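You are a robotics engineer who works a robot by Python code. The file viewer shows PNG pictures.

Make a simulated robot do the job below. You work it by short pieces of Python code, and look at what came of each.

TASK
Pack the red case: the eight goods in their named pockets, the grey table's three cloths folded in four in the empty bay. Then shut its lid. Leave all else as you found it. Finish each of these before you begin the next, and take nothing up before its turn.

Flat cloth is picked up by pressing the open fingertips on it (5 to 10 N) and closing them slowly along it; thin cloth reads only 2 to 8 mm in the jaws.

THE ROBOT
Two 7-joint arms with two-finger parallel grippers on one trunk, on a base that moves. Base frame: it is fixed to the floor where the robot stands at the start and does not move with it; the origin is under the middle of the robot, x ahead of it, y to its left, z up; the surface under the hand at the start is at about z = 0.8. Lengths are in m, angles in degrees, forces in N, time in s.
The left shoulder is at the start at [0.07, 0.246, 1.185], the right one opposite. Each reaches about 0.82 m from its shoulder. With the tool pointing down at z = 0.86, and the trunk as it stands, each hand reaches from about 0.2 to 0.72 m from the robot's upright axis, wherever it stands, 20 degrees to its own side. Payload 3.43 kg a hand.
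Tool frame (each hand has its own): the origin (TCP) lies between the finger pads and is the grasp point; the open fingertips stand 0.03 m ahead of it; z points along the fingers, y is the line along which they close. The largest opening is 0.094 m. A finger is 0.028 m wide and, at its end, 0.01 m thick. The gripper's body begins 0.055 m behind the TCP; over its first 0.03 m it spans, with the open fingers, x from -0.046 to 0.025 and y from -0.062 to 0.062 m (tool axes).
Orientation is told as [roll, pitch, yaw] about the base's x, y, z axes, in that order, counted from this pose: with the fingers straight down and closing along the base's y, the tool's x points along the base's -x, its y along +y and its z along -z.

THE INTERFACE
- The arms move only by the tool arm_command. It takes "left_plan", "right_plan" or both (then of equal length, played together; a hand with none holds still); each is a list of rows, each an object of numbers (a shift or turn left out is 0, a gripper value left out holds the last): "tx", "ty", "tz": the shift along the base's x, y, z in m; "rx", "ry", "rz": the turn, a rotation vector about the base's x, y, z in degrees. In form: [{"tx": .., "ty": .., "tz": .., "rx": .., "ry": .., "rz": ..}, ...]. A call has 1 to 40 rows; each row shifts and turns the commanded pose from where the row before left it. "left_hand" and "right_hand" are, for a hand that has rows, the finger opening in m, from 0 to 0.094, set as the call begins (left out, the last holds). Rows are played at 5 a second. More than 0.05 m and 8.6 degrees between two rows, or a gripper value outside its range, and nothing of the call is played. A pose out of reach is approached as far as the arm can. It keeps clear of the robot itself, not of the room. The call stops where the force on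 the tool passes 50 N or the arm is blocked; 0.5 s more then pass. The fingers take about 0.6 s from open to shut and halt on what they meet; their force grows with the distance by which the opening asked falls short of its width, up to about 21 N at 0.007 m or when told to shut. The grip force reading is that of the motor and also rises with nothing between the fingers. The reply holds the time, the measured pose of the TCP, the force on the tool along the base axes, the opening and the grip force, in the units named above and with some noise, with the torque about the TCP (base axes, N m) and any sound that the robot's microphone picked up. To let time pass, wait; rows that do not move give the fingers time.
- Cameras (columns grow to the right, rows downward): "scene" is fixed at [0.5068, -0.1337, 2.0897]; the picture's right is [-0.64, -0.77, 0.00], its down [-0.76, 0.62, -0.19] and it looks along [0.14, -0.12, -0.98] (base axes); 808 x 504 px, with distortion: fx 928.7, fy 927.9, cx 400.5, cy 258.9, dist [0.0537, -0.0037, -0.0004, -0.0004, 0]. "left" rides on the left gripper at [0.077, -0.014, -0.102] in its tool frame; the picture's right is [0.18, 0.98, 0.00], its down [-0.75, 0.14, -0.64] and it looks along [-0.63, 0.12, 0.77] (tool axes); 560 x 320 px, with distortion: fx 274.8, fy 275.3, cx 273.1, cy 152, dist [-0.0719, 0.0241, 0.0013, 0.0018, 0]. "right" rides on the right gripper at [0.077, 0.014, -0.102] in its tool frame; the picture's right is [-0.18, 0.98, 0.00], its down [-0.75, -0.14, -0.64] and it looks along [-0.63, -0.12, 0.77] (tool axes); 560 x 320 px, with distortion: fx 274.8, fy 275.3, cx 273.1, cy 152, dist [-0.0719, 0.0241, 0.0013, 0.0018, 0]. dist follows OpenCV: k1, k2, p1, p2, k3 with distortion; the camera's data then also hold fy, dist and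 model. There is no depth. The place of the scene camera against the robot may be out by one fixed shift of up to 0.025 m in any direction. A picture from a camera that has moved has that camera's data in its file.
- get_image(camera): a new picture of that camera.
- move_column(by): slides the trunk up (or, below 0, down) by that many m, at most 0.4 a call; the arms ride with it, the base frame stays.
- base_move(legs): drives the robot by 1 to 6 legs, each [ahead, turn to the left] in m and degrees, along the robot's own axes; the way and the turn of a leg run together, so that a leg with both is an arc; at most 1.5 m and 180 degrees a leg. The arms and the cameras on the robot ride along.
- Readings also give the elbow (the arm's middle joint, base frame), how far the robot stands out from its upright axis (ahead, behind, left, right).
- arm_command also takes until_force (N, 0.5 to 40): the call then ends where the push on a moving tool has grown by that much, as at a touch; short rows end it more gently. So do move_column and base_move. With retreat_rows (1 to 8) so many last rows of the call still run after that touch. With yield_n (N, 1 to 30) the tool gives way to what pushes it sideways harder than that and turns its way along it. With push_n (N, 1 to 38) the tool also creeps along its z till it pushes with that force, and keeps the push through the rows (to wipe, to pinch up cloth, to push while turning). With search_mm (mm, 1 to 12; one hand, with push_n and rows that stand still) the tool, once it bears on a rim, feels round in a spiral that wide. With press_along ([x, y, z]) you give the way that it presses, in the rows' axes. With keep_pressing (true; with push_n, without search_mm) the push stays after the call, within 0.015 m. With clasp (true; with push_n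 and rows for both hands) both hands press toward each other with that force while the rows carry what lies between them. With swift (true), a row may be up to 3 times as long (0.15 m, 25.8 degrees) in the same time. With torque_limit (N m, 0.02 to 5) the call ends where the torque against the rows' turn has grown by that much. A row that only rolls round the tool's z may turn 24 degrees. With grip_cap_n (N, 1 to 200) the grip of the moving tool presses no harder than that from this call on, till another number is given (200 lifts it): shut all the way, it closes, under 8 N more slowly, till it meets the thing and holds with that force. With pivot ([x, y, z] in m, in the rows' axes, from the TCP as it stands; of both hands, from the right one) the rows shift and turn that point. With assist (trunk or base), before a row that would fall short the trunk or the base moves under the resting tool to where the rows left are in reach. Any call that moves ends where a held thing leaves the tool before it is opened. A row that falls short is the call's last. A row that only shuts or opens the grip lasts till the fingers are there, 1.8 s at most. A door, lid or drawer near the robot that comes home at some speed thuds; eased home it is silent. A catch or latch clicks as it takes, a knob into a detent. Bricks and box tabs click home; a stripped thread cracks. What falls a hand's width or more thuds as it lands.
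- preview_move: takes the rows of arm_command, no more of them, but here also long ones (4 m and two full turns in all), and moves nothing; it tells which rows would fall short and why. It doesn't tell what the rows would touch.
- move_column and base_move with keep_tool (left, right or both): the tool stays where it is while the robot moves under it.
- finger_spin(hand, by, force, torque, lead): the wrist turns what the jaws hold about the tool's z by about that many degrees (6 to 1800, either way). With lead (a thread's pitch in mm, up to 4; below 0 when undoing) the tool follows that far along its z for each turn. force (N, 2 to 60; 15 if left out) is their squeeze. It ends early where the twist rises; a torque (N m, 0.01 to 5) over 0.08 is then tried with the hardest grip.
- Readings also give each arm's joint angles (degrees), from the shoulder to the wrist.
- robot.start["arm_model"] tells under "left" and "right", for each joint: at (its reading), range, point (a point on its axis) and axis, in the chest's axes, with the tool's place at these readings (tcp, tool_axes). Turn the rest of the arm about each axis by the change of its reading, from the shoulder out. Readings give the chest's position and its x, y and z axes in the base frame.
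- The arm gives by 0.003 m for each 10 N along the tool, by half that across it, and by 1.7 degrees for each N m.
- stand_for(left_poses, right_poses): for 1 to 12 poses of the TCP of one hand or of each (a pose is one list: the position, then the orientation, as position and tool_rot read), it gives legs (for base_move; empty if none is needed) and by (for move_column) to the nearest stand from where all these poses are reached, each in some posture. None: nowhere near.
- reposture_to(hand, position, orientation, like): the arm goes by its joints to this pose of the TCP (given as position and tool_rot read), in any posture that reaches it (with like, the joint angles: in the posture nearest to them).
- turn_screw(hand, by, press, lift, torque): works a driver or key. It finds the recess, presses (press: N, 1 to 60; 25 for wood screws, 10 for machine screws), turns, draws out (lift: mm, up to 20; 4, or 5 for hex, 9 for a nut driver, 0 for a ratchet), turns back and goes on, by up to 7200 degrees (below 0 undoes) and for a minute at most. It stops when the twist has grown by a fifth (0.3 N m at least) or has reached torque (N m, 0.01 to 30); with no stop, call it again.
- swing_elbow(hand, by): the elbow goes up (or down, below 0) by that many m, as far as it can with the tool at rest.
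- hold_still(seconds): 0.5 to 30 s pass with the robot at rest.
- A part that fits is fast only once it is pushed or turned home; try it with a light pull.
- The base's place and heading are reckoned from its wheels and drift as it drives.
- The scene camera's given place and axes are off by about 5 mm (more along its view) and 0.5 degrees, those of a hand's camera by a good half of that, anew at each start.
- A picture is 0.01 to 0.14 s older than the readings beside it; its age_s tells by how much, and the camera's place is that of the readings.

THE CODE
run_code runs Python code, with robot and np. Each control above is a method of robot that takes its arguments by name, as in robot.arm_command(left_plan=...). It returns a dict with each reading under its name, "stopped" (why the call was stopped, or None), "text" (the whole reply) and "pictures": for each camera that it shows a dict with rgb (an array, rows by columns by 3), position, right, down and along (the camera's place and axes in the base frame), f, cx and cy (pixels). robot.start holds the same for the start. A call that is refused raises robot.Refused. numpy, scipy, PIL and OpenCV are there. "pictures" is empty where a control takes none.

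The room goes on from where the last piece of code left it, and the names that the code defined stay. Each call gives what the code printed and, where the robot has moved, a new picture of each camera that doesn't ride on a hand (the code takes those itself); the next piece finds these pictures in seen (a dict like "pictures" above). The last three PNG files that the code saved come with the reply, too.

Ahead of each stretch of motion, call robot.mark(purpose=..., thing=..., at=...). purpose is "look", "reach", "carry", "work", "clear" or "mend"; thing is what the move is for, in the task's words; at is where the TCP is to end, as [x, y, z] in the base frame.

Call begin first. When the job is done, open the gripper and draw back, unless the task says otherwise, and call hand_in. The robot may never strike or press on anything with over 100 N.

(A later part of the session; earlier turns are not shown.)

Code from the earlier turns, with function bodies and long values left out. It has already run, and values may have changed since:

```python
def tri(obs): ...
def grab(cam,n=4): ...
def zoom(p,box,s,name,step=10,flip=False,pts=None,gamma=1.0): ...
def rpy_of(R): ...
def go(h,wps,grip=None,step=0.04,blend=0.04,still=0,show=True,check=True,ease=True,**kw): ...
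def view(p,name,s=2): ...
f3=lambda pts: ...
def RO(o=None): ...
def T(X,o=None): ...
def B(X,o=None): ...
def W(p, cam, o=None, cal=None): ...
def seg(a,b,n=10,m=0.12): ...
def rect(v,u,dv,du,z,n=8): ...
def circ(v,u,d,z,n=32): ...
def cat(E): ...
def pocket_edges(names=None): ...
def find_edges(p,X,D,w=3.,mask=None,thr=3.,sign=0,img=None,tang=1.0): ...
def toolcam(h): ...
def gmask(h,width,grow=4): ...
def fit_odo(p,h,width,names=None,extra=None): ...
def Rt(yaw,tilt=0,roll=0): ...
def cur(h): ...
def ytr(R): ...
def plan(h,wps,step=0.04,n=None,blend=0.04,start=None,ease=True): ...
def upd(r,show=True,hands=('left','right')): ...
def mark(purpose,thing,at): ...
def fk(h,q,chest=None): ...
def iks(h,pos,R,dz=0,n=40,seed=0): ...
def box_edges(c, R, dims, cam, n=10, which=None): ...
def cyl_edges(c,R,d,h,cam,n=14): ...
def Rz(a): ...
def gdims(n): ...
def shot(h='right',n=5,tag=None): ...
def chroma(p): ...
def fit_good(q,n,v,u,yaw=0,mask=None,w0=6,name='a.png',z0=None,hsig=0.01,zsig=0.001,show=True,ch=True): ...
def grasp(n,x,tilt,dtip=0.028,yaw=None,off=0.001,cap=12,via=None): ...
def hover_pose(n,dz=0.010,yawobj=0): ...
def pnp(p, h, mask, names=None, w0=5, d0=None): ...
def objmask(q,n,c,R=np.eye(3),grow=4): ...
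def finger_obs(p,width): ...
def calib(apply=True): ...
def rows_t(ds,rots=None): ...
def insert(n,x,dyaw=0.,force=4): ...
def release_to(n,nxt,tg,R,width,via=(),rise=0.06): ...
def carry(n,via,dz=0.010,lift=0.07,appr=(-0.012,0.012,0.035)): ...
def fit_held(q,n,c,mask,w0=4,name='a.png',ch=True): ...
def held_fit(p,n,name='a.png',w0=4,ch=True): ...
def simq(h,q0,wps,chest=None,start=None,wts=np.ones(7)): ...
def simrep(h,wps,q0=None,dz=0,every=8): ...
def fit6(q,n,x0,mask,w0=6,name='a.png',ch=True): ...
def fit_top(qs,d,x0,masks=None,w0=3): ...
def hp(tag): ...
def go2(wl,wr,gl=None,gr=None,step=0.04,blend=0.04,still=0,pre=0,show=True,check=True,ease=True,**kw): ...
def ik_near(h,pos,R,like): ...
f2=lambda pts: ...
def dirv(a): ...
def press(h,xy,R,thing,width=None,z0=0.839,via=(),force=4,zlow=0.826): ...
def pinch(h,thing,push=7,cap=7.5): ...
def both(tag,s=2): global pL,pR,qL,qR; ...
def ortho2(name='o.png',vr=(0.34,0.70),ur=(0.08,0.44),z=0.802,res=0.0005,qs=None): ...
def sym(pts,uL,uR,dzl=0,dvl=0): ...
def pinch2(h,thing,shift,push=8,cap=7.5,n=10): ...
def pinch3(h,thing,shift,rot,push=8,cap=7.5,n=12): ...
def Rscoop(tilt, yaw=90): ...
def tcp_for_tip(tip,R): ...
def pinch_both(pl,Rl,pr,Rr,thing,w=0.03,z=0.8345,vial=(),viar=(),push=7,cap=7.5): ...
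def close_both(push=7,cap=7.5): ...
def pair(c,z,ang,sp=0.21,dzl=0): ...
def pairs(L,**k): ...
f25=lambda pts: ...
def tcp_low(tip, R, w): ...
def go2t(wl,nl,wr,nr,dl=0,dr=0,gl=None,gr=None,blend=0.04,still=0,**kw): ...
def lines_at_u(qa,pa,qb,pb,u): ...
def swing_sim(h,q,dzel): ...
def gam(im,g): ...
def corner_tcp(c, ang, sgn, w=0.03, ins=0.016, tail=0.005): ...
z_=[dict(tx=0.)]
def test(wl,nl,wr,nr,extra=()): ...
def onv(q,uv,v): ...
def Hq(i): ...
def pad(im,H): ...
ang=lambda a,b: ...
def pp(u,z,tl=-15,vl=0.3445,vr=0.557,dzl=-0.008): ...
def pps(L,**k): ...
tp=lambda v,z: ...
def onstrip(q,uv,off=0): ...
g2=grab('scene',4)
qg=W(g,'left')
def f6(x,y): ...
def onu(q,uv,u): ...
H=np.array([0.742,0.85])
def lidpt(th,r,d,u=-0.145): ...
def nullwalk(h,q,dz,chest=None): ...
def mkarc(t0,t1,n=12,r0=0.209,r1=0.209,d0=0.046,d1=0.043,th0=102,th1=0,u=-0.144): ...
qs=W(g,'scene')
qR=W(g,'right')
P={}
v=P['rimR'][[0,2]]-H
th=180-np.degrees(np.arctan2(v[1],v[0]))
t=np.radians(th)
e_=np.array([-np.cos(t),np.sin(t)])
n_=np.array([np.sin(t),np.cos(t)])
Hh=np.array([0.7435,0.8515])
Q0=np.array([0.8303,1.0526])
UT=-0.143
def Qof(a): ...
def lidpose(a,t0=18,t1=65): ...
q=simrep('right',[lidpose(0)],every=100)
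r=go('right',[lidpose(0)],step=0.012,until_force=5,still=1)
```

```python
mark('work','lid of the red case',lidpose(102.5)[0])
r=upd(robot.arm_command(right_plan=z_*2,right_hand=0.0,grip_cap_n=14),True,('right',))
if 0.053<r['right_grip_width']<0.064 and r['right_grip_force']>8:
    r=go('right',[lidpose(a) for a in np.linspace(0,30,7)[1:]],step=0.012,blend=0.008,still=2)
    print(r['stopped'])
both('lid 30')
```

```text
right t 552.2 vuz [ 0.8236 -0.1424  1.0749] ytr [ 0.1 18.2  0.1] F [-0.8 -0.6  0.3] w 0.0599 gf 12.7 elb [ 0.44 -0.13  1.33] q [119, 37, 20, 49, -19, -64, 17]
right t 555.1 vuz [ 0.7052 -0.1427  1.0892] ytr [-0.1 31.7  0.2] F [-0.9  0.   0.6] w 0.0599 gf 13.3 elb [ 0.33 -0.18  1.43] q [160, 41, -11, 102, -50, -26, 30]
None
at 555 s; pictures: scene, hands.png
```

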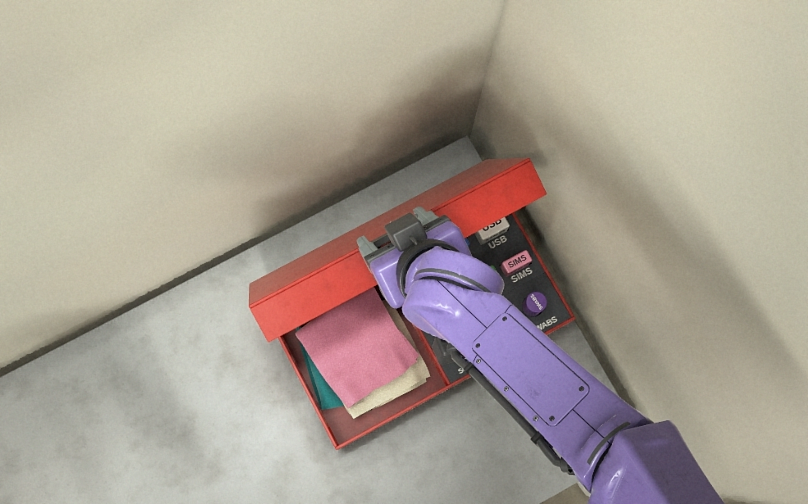

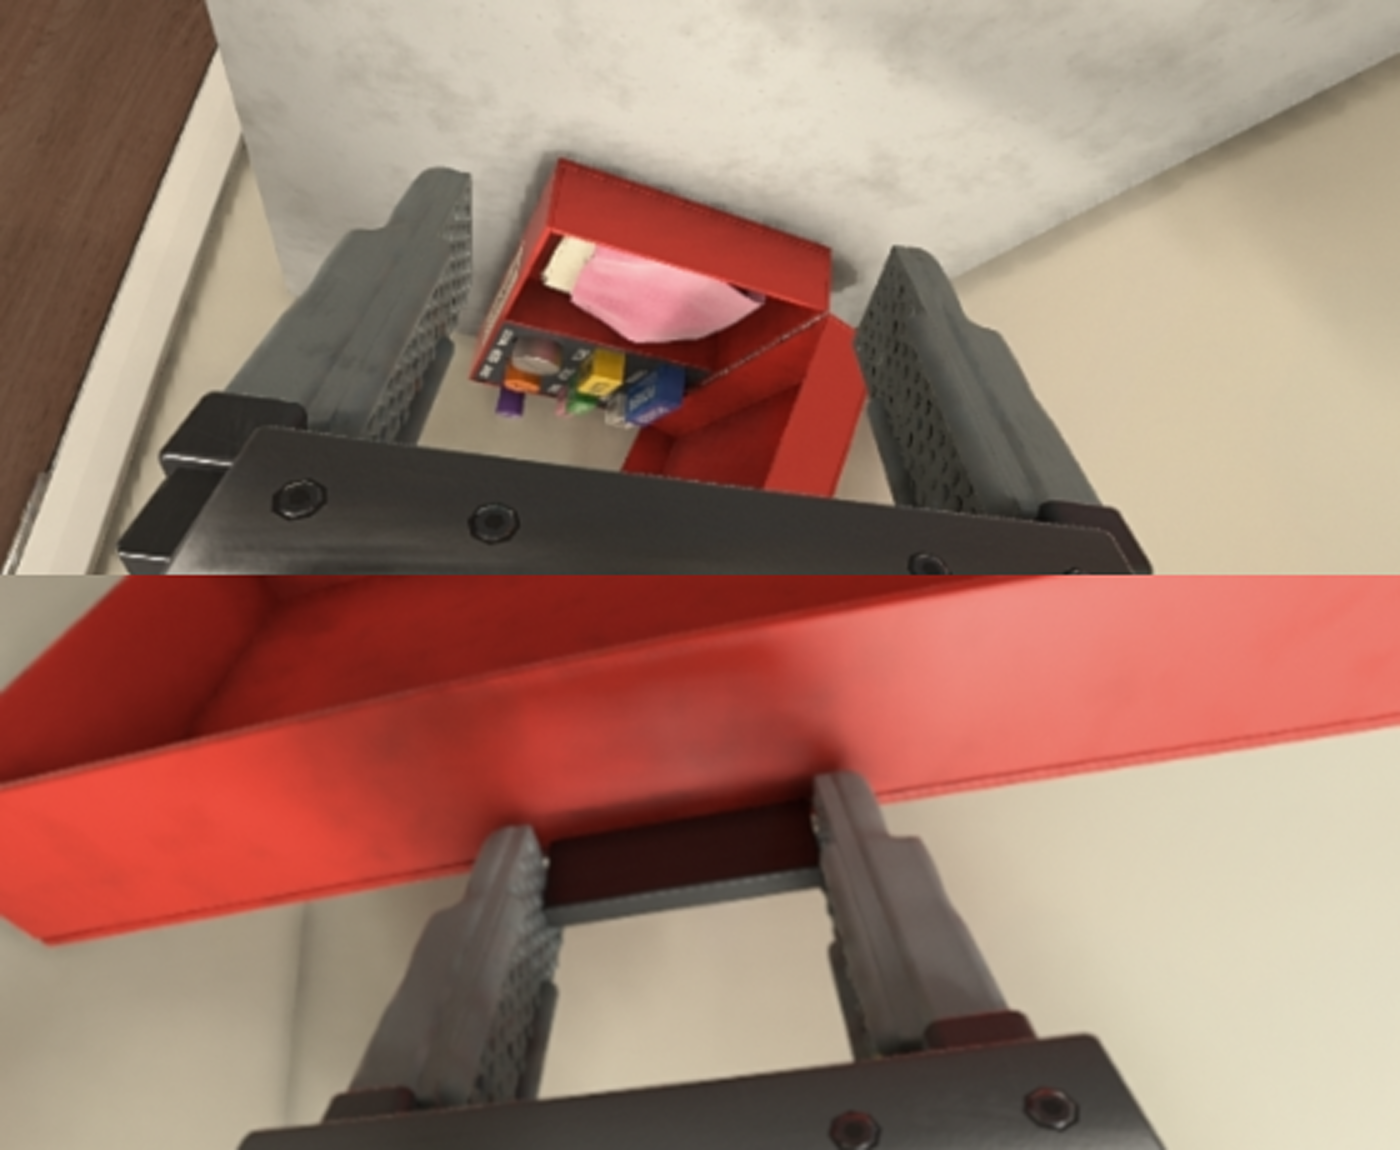

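```python
w=[lidpose(a) for a in np.linspace(30,90,13)[1:]]
simrep('right',w,every=12)
r=go('right',w,step=0.012,blend=0.008,still=2)
print(r['stopped'])
both('lid 90')
```

```text
[160.  41. -11. 102. -50. -26.  30.] [ 0.33 -0.18  1.43]
[164.  31. -23. 115. -60.  -5.  35.] [ 0.31 -0.14  1.47]
[158.  16. -32. 125. -58.  22.  27.] [ 0.33 -0.07  1.49]
[152.  13. -36. 133. -52.  42.  12.] [ 0.35 -0.06  1.48]
[145.  17. -37. 137. -51.  61.  -3.] [ 0.38 -0.07  1.45]
[136.  25. -35. 137. -54.  79. -18.] [ 0.41 -0.1   1.41]
[130.  30. -33. 136. -57.  87. -25.] [ 0.42 -0.12  1.38]
min elbow u [ 0.325 -0.179  1.433]
right t 560.0 vuz [ 0.5225 -0.1434  0.9498] ytr [-0.1 59.3 -0. ] F [-1.2 -1.  -1.4] w 0.0599 gf 13.0 elb [ 0.42 -0.11  1.37] q [128, 28, -32, 136, -57, 89, -23]
None
at 560 s; pictures: scene, hands.png
```

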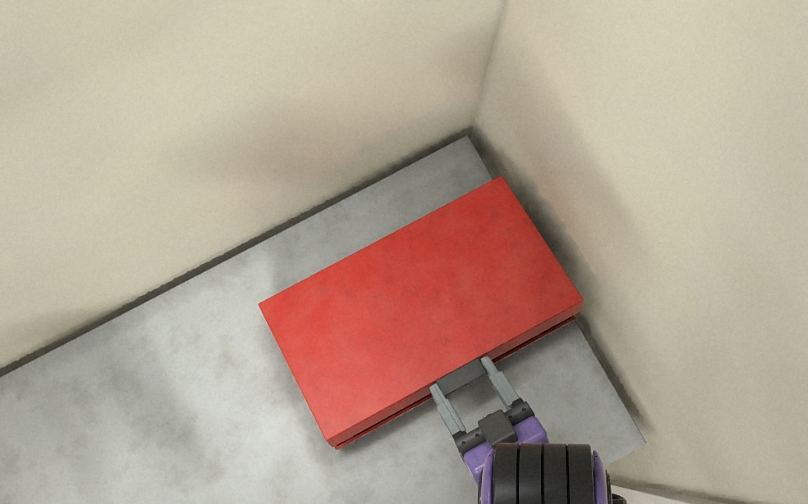

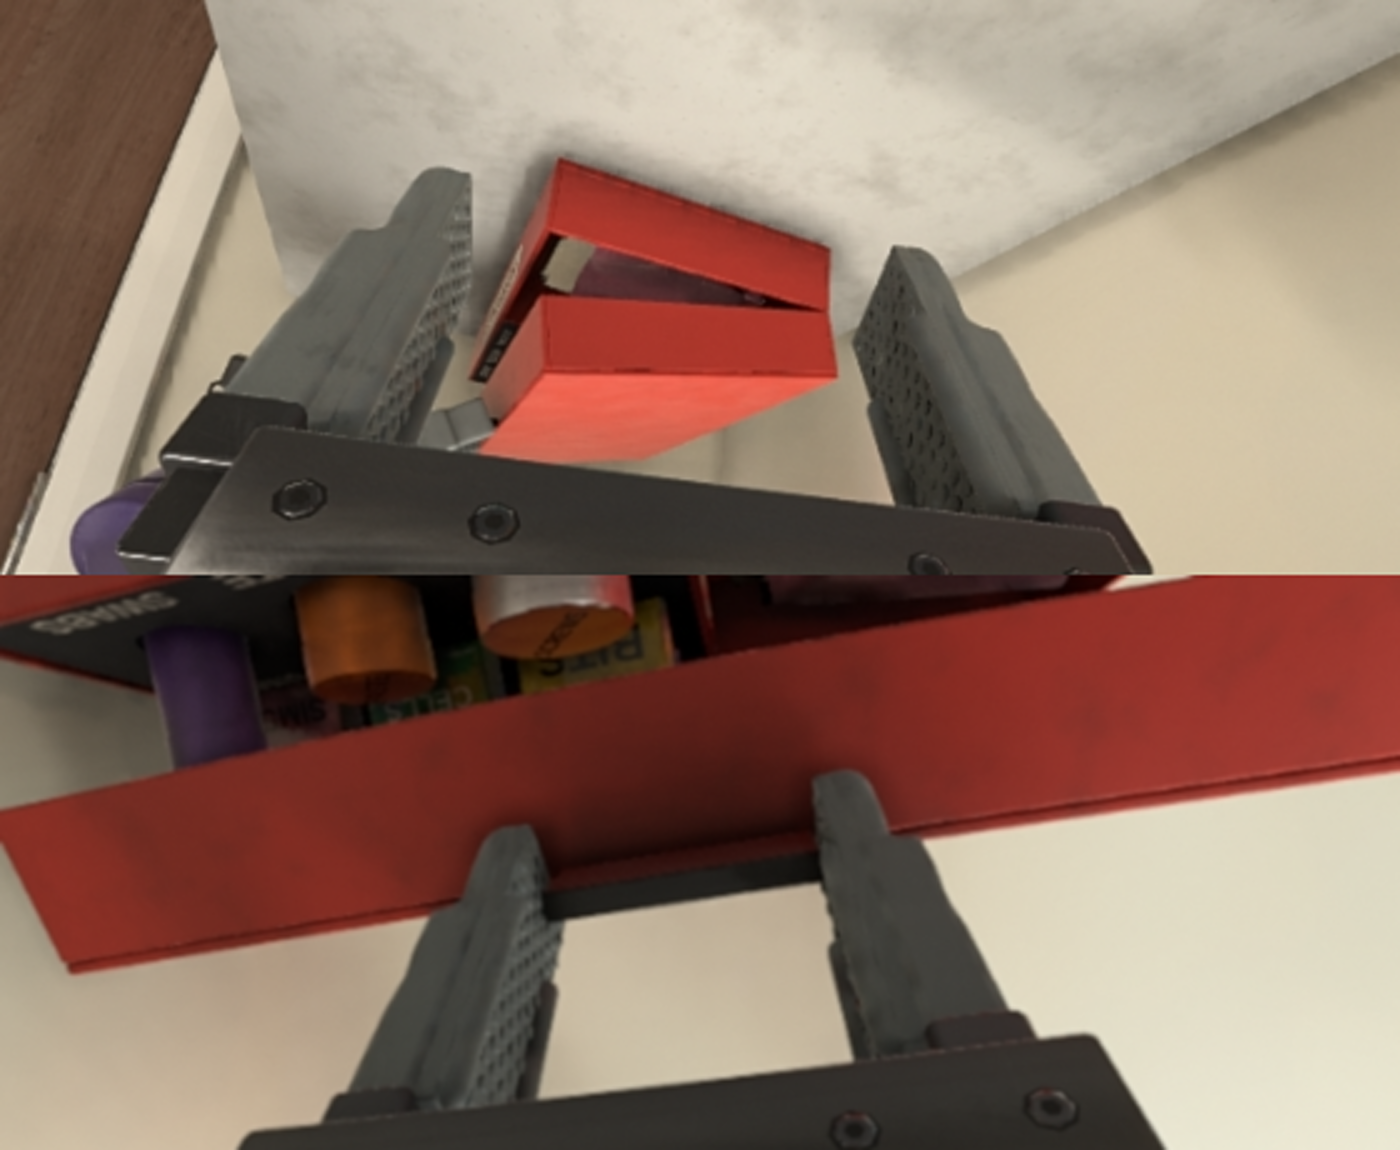

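```python
w=[lidpose(a) for a in (94,98,101,103.6)]
r=go('right',w,step=0.005,blend=0.004,still=2,until_force=8)
print(r['stopped']); print([l for l in r['text'].split('\n') if not l.startswith('left')])
both('lid shut')
```

```text
STOPPED: stopped in row 12 (right hand): the force on the tool changed by as much as was asked; the commanded pose now lies on the row's line, as far along as the tool got
stopped in row 12 (right hand): the force on the tool changed by as much as was asked; the commanded pose now lies on the row's line, as far along as the tool got
right t 562.9 vuz [ 0.5087 -0.1435  0.9074] ytr [ 0.2 64.4 -0.1] F [ -3.6   0.1 -11.1] w 0.0599 gf 12.6 elb [ 0.43 -0.15  1.31] q [115, 37, -25, 129, -64, 103, -36]
stopped in row 12 (right hand): the force on the tool changed by as much as was asked; the commanded pose now lies on the row's line, as far along as the tool got
['time_s: 562.9', 'right_position: [0.4717, -0.233, 0.9085]', 'right_tool_rot: [-0.1, -64.4, -10.9]', 'right_ft_force: [-3.5, 0.8, -11.1]', 'right_wrist_torque: [0.12, 0.03, 0.22]', 'right_grip_width: 0.0599', 'right_grip_force: 12.6', 'right_joint angles: [114.9, 37.3, -24.7, 129.3, -64.1, 103.2, -35.5]', 'right_elbow: [0.397, -0.221, 1.313]', "right joints allow a turn about the tool's z of: [220.0, -190.0]", 'trunk travel left (down, up): [-0.824, 0.016]', 'robot x, y, heading: [0.1027, 0.2095, 0.9]', 'stands out: [0.53, 0.27, 0.43, 0.5]', 'chest position: [0.1092, 0.2065, 1.2434]', 'chest axes: [[0.9999, 0.0134, -0.0008], [-0.0134, 0.9999, 0.0006], [0.0008, -0.0006, 1.0]]', "stopped in row 12 (right hand): the force on the tool changed by as much as was asked; the commanded pose now lies on the row's line, as far along as the tool got"]
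at 563 s; pictures: scene, hands.png
```

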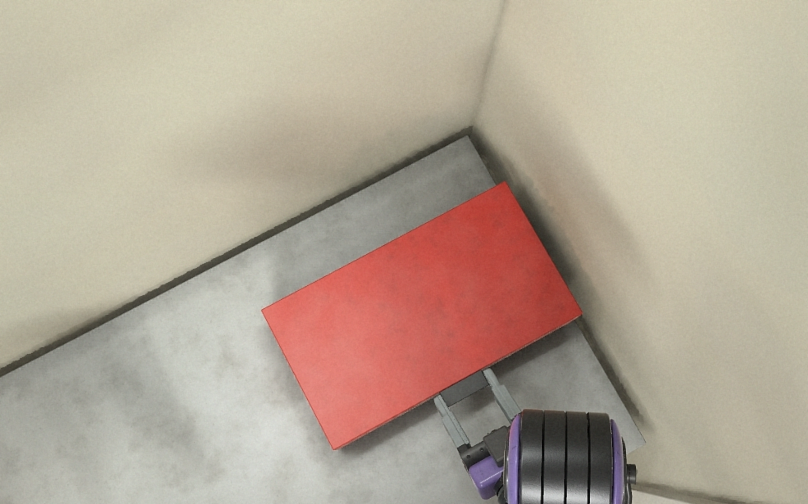

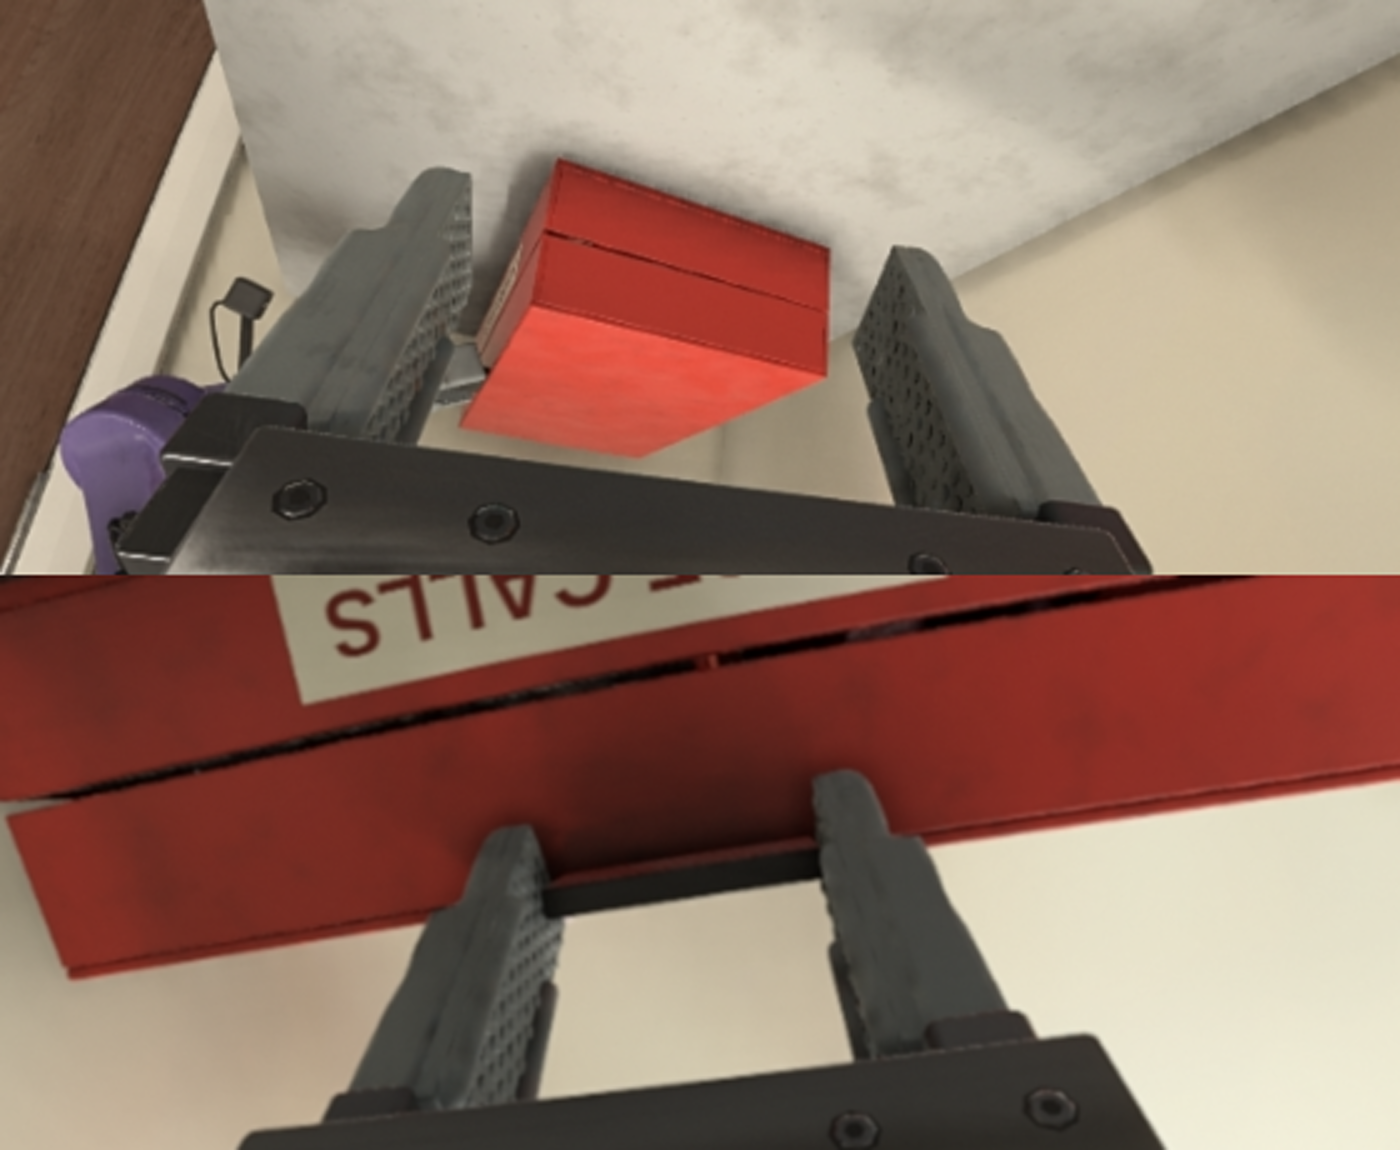

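```python
pc,Rc=cur('right')
r=go('right',[(pc+[-0.0012,0,-0.0055],Rc)],step=0.0015,ease=False,still=3)
print([l for l in r['text'].split('\n') if not l.startswith('left')][-4:], r.get('sound'))
both('lid shut')
```

```text
right t 564.4 vuz [ 0.5084 -0.1435  0.9067] ytr [ 0.2 65.2 -0.2] F [-0.7 -2.9  4.9] w 0.0599 gf 12.8 elb [ 0.43 -0.15  1.31] q [114, 38, -24, 129, -65, 104, -36]
['robot x, y, heading: [0.1028, 0.2095, 0.9]', 'stands out: [0.53, 0.27, 0.43, 0.5]', 'chest position: [0.1079, 0.2073, 1.2438]', 'chest axes: [[0.9999, 0.0132, 0.0003], [-0.0132, 0.9999, -0.0001], [-0.0003, 0.0001, 1.0]]'] None
at 564 s; pictures: scene, hands.png
```

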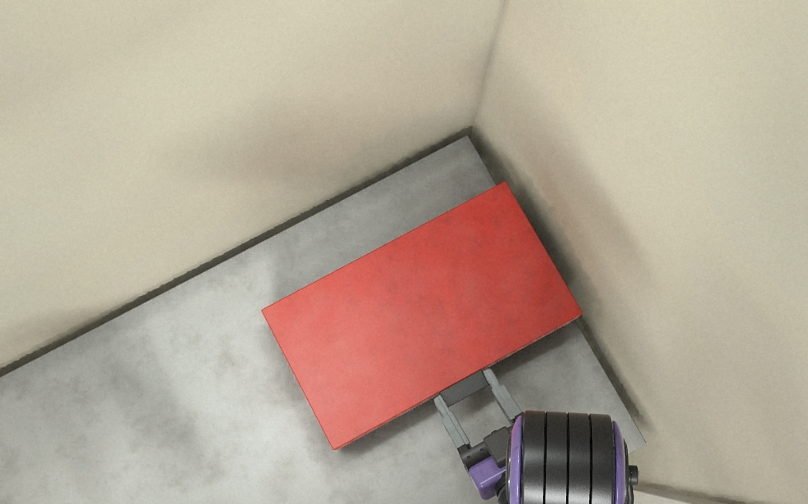

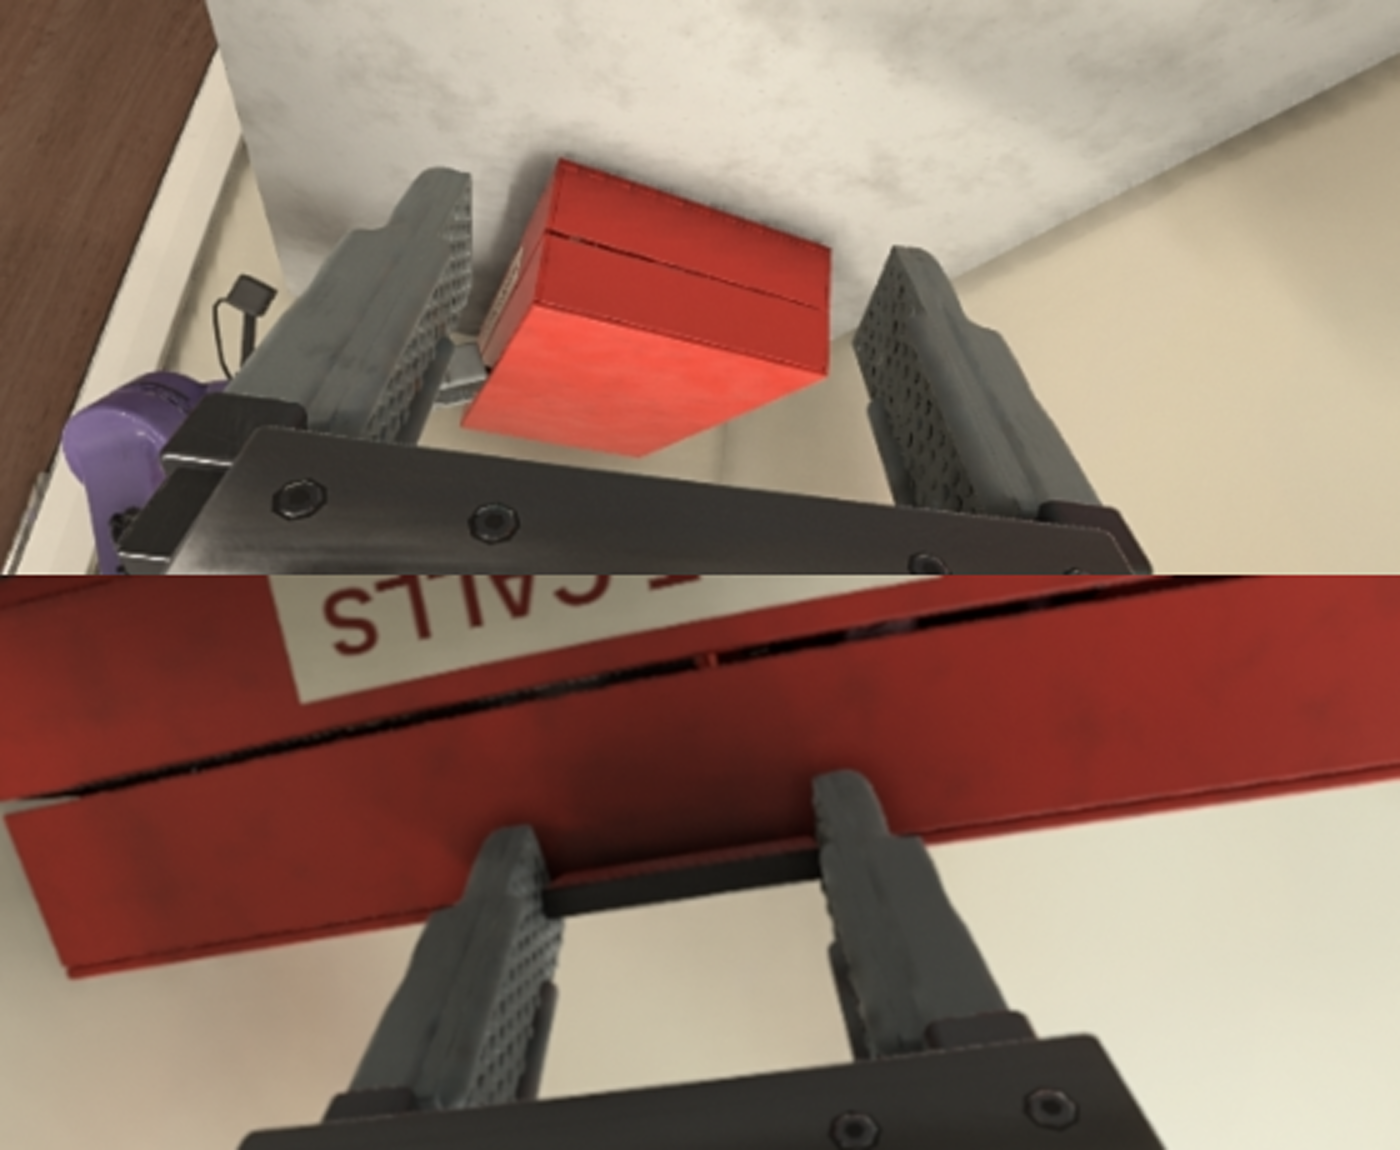

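```python
g=grab('left',12); qL=W(g,'left')
zoom(g,(185,55,340,190),7,'a.png',step=10,gamma=0.8)
zoom(qg,(190,125,285,180),13,'b.png',step=5,gamma=0.8)
qs0=W(g2,'scene')
zoom(qs0,(385,195,585,385),6,'c.png',step=10)
```

```text
at 564 s; pictures: a.png, b.png, c.png
```

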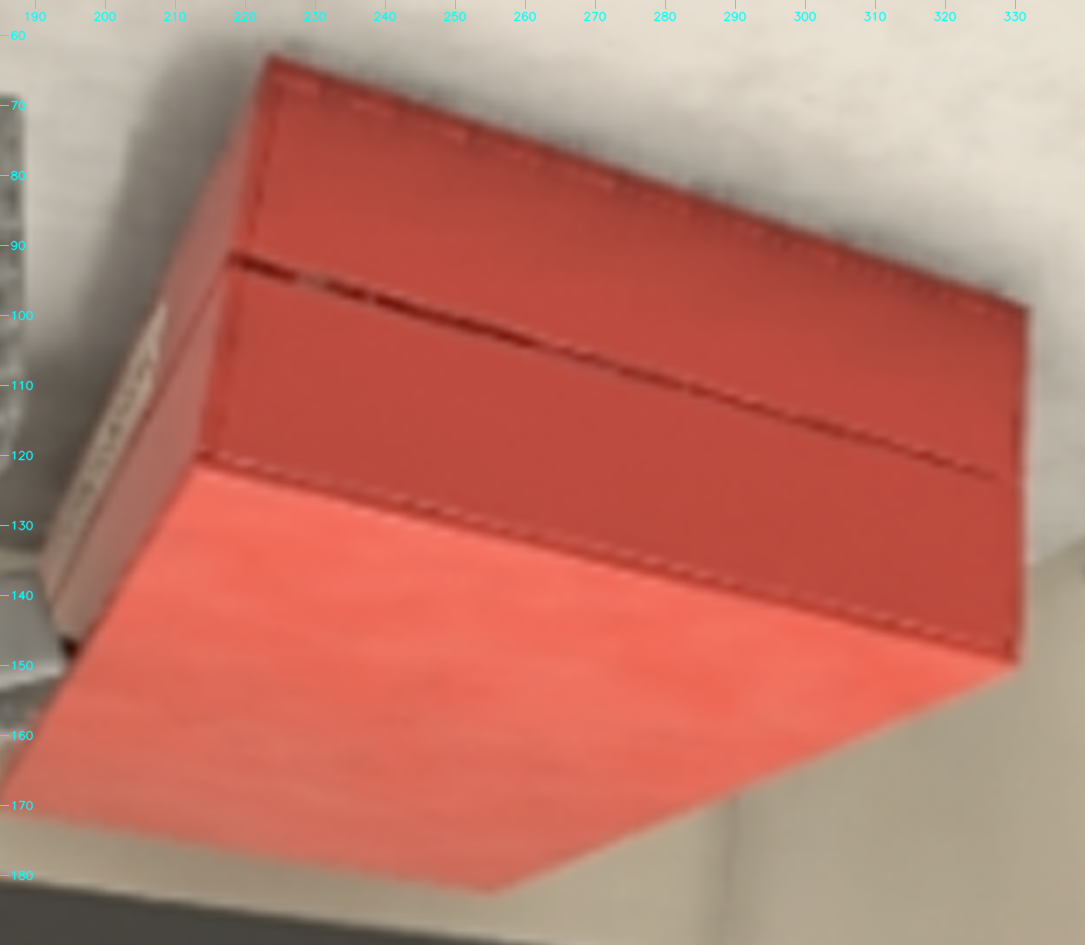

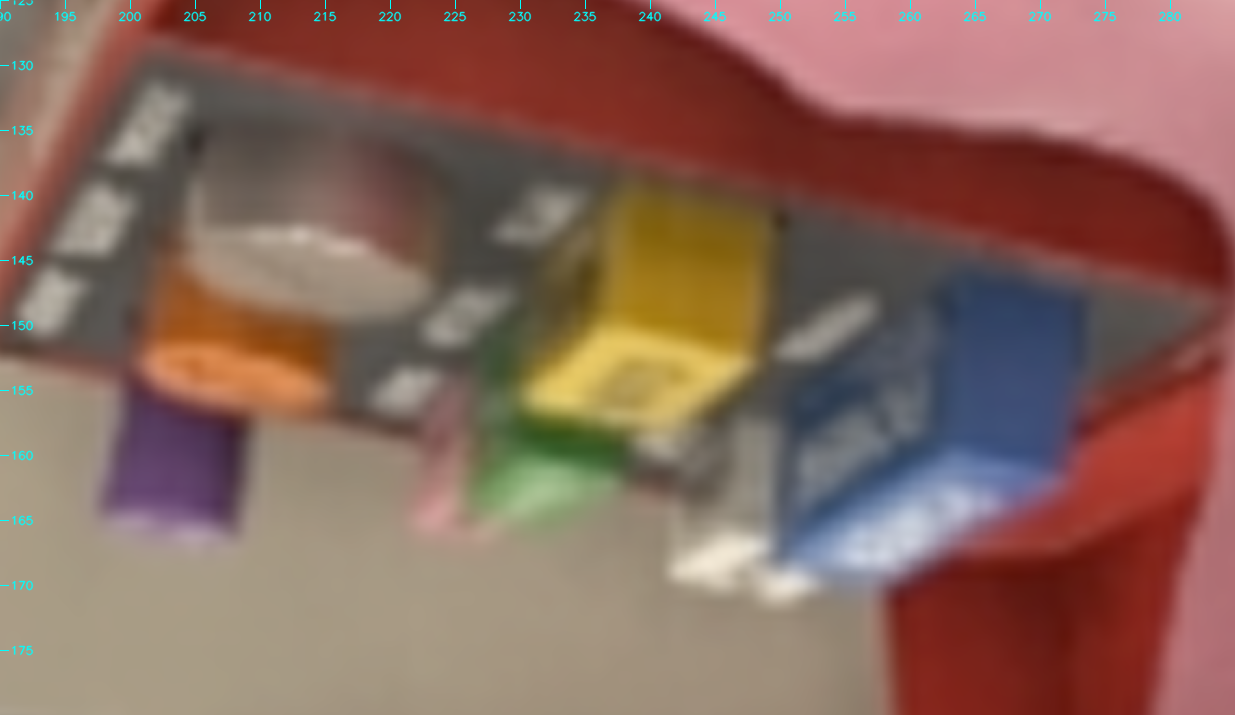

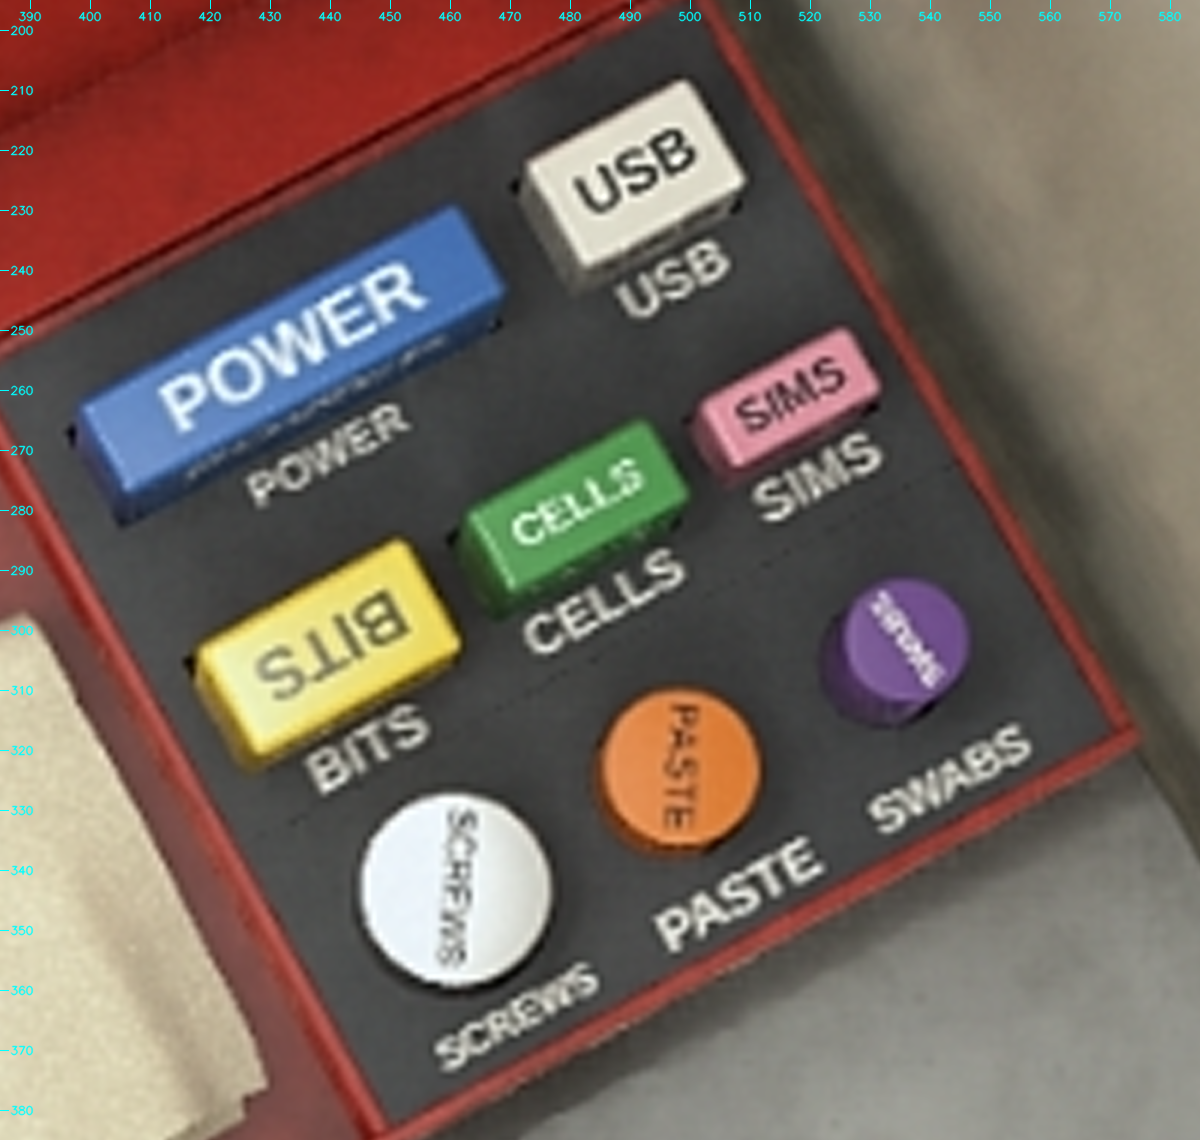

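```python
for nm,a,b in (('SWABS',(536.3,301.7),(203.2,165.6)),('PASTE',(498.5,322.8),(208.3,154.2)),('SCREWS',(461.2,343.2),(213.8,146.2)),('BITS',(440,303),(239.2,154.3)),('POWER',(434,252.5),(261,165)),('CELLS',(481,279),(232,162.7)),('USB',(491,224),(247,168.5)),('rimFR',(574.5,317.5),(188.8,151.6))):
    X,e=tri([(qs0,a),(qg,b)]); print(nm,X.round(4),e)
for nm,uv in (('base f',(223.5,63)),('rim f',(218,90.5)),('lid lo f',(217.6,92.8)),('lid top f',(212.5,121.3)),('base b',(332,99)),('rim b',(331,123.6)),('lid top b',(330.7,149.8))):
    print(nm,onu(qL,uv,0.0355).round(4))
```

```text
SWABS [ 0.585  -0.2805  0.8889] [0.0003, 0.0003]
PASTE [ 0.5848 -0.2267  0.8727] [0.0007, 0.0007]
SCREWS [ 0.585  -0.1716  0.8684] [0.0005, 0.0005]
BITS [ 0.6437 -0.1723  0.8737] [0.0006, 0.0006]
POWER [ 0.706  -0.1967  0.8804] [0.0001, 0.0001]
CELLS [ 0.6454 -0.234   0.8792] [0.0006, 0.0006]
USB [ 0.7023 -0.2835  0.873 ] [0.0027, 0.0027]
rimFR [ 0.5461 -0.3222  0.8497] [0.001, 0.001]
base f [0.5417 0.0355 0.8023]
rim f [0.5414 0.0355 0.8505]
lid lo f [0.5415 0.0355 0.8543]
lid top f [0.5419 0.0355 0.8998]
base b [0.7397 0.0355 0.8015]
rim b [0.7393 0.0355 0.8495]
lid top b [0.7404 0.0355 0.8968]
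at 564 s; pictures: none, as the robot has not moved
```

```python
mark('work','lid of the red case',(0.5075,-0.143,0.903))
pc,Rc=cur('right')
r=go('right',[(pc+[-0.0008,0.0005,-0.0062],Rc)],grip=0.0,grip_cap_n=200,step=0.001,ease=False,still=3)
print([l for l in r['text'].split('\n') if not l.startswith('left')][-3:], [k for k in r if 'sound' in k or 'hear' in k])
both('lid press')
```

```text
heard: click
right t 566.5 vuz [ 0.5078 -0.1435  0.9035] ytr [ 0.3 65.8 -0.3] F [-0.9 -2.3 13.4] w 0.0599 gf 20.4 elb [ 0.43 -0.15  1.3 ] q [113, 39, -23, 128, -65, 105, -37]
['chest position: [0.1071, 0.208, 1.2438]', 'chest axes: [[0.9999, 0.0133, 0.001], [-0.0133, 0.9999, -0.0007], [-0.001, 0.0007, 1.0]]', 'heard: click'] ['heard']
at 567 s; pictures: scene, hands.png
```

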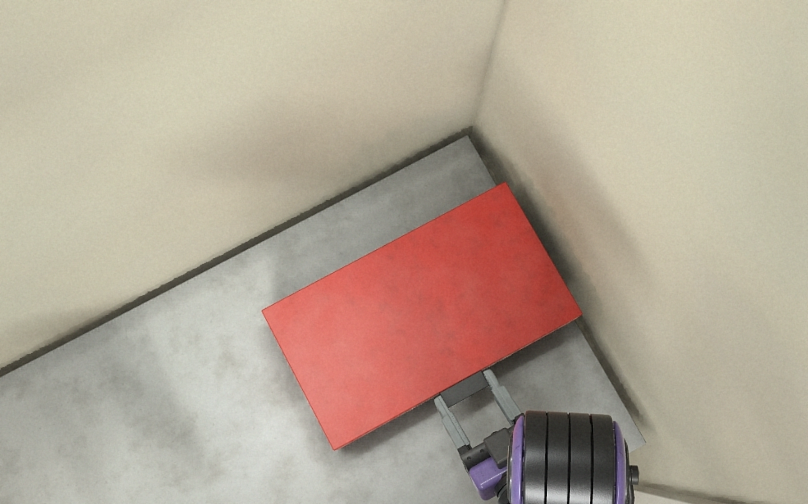

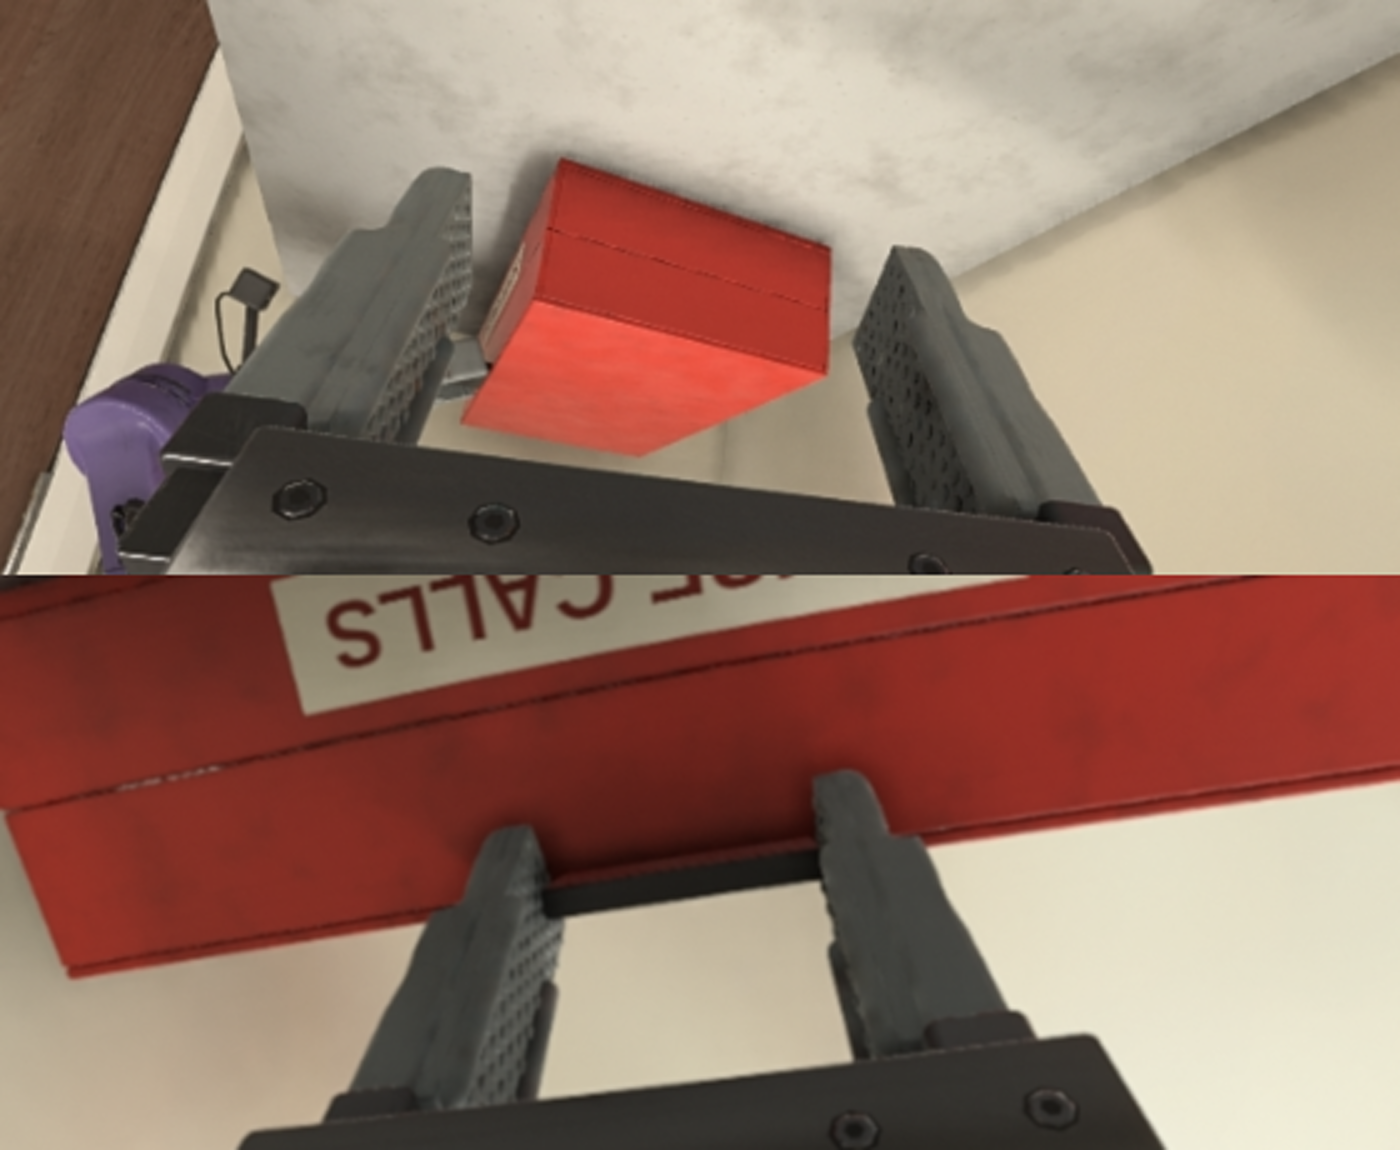

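```python
g=grab('left',12); qL=W(g,'left')
zoom(g,(185,55,340,190),7,'a.png',step=10,gamma=0.8)
g=grab('right',8)
zoom(g,(100,0,400,140),4,'b.png',step=20,gamma=0.7)
```

```text
at 567 s; pictures: a.png, b.png
```

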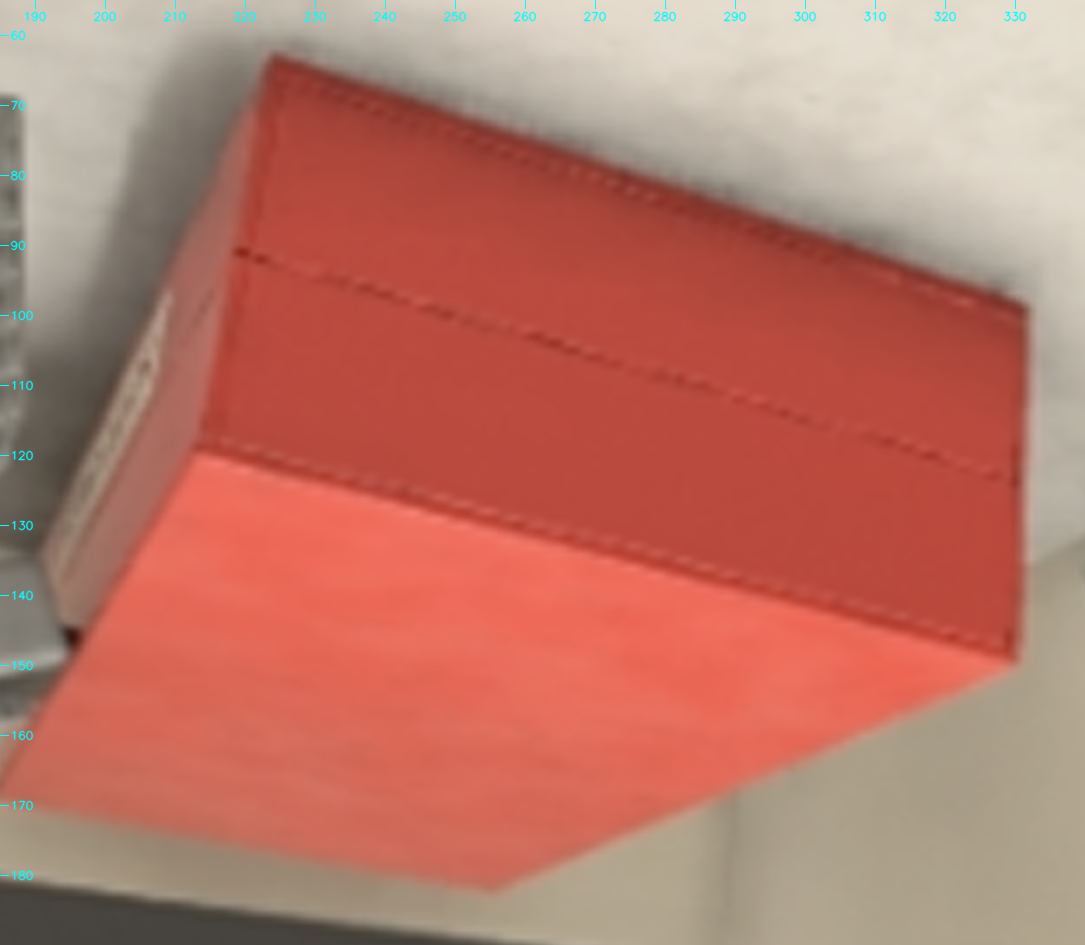

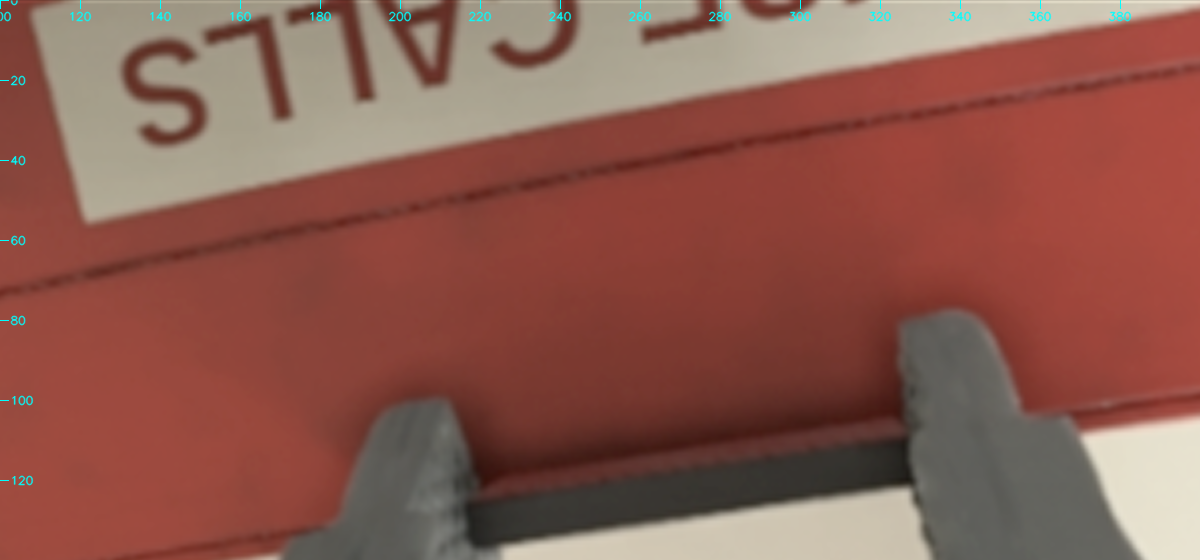

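```python
pc,Rc=cur('right')
r=go('right',[(pc+[0.0004,0,0.0054],Rc)],step=0.0018,ease=False,still=3)
print(r.get('heard'))
g=grab('right',6)
zoom(g,(100,0,400,140),4,'b.png',step=20,gamma=0.7)
pc,Rc=cur('right')
wout=[(pc+[-0.03,0,0.016],Rt(0,62)),((0.455,-0.09,1.02),Rt(0,35))]
simrep('right',wout,every=16)
```

```text
right t 568.0 vuz [ 0.508  -0.1435  0.9038] ytr [ 0.2 65.  -0.2] F [-3.1 -3.7 -2.7] w 0.0596 gf 20.2 elb [ 0.43 -0.15  1.31] q [114, 38, -24, 128, -65, 104, -37]
None
[113.  38. -24. 128. -65. 104. -37.] [ 0.43 -0.15  1.31]
[120.  33. -31. 137. -65. 103. -34.] [ 0.43 -0.13  1.34]
[128.  24. -34. 143. -57.  88. -22.] [ 0.43 -0.09  1.38]
[135.  16. -36. 143. -52.  68.  -7.] [ 0.41 -0.06  1.42]
[146.   8. -36. 143. -53.  45.  12.] [ 0.37 -0.03  1.47]
[148.   7. -36. 143. -53.  42.  15.] [ 0.36 -0.03  1.47]
min elbow u [ 0.433 -0.149  1.305]
at 568 s; pictures: scene, b.png
```

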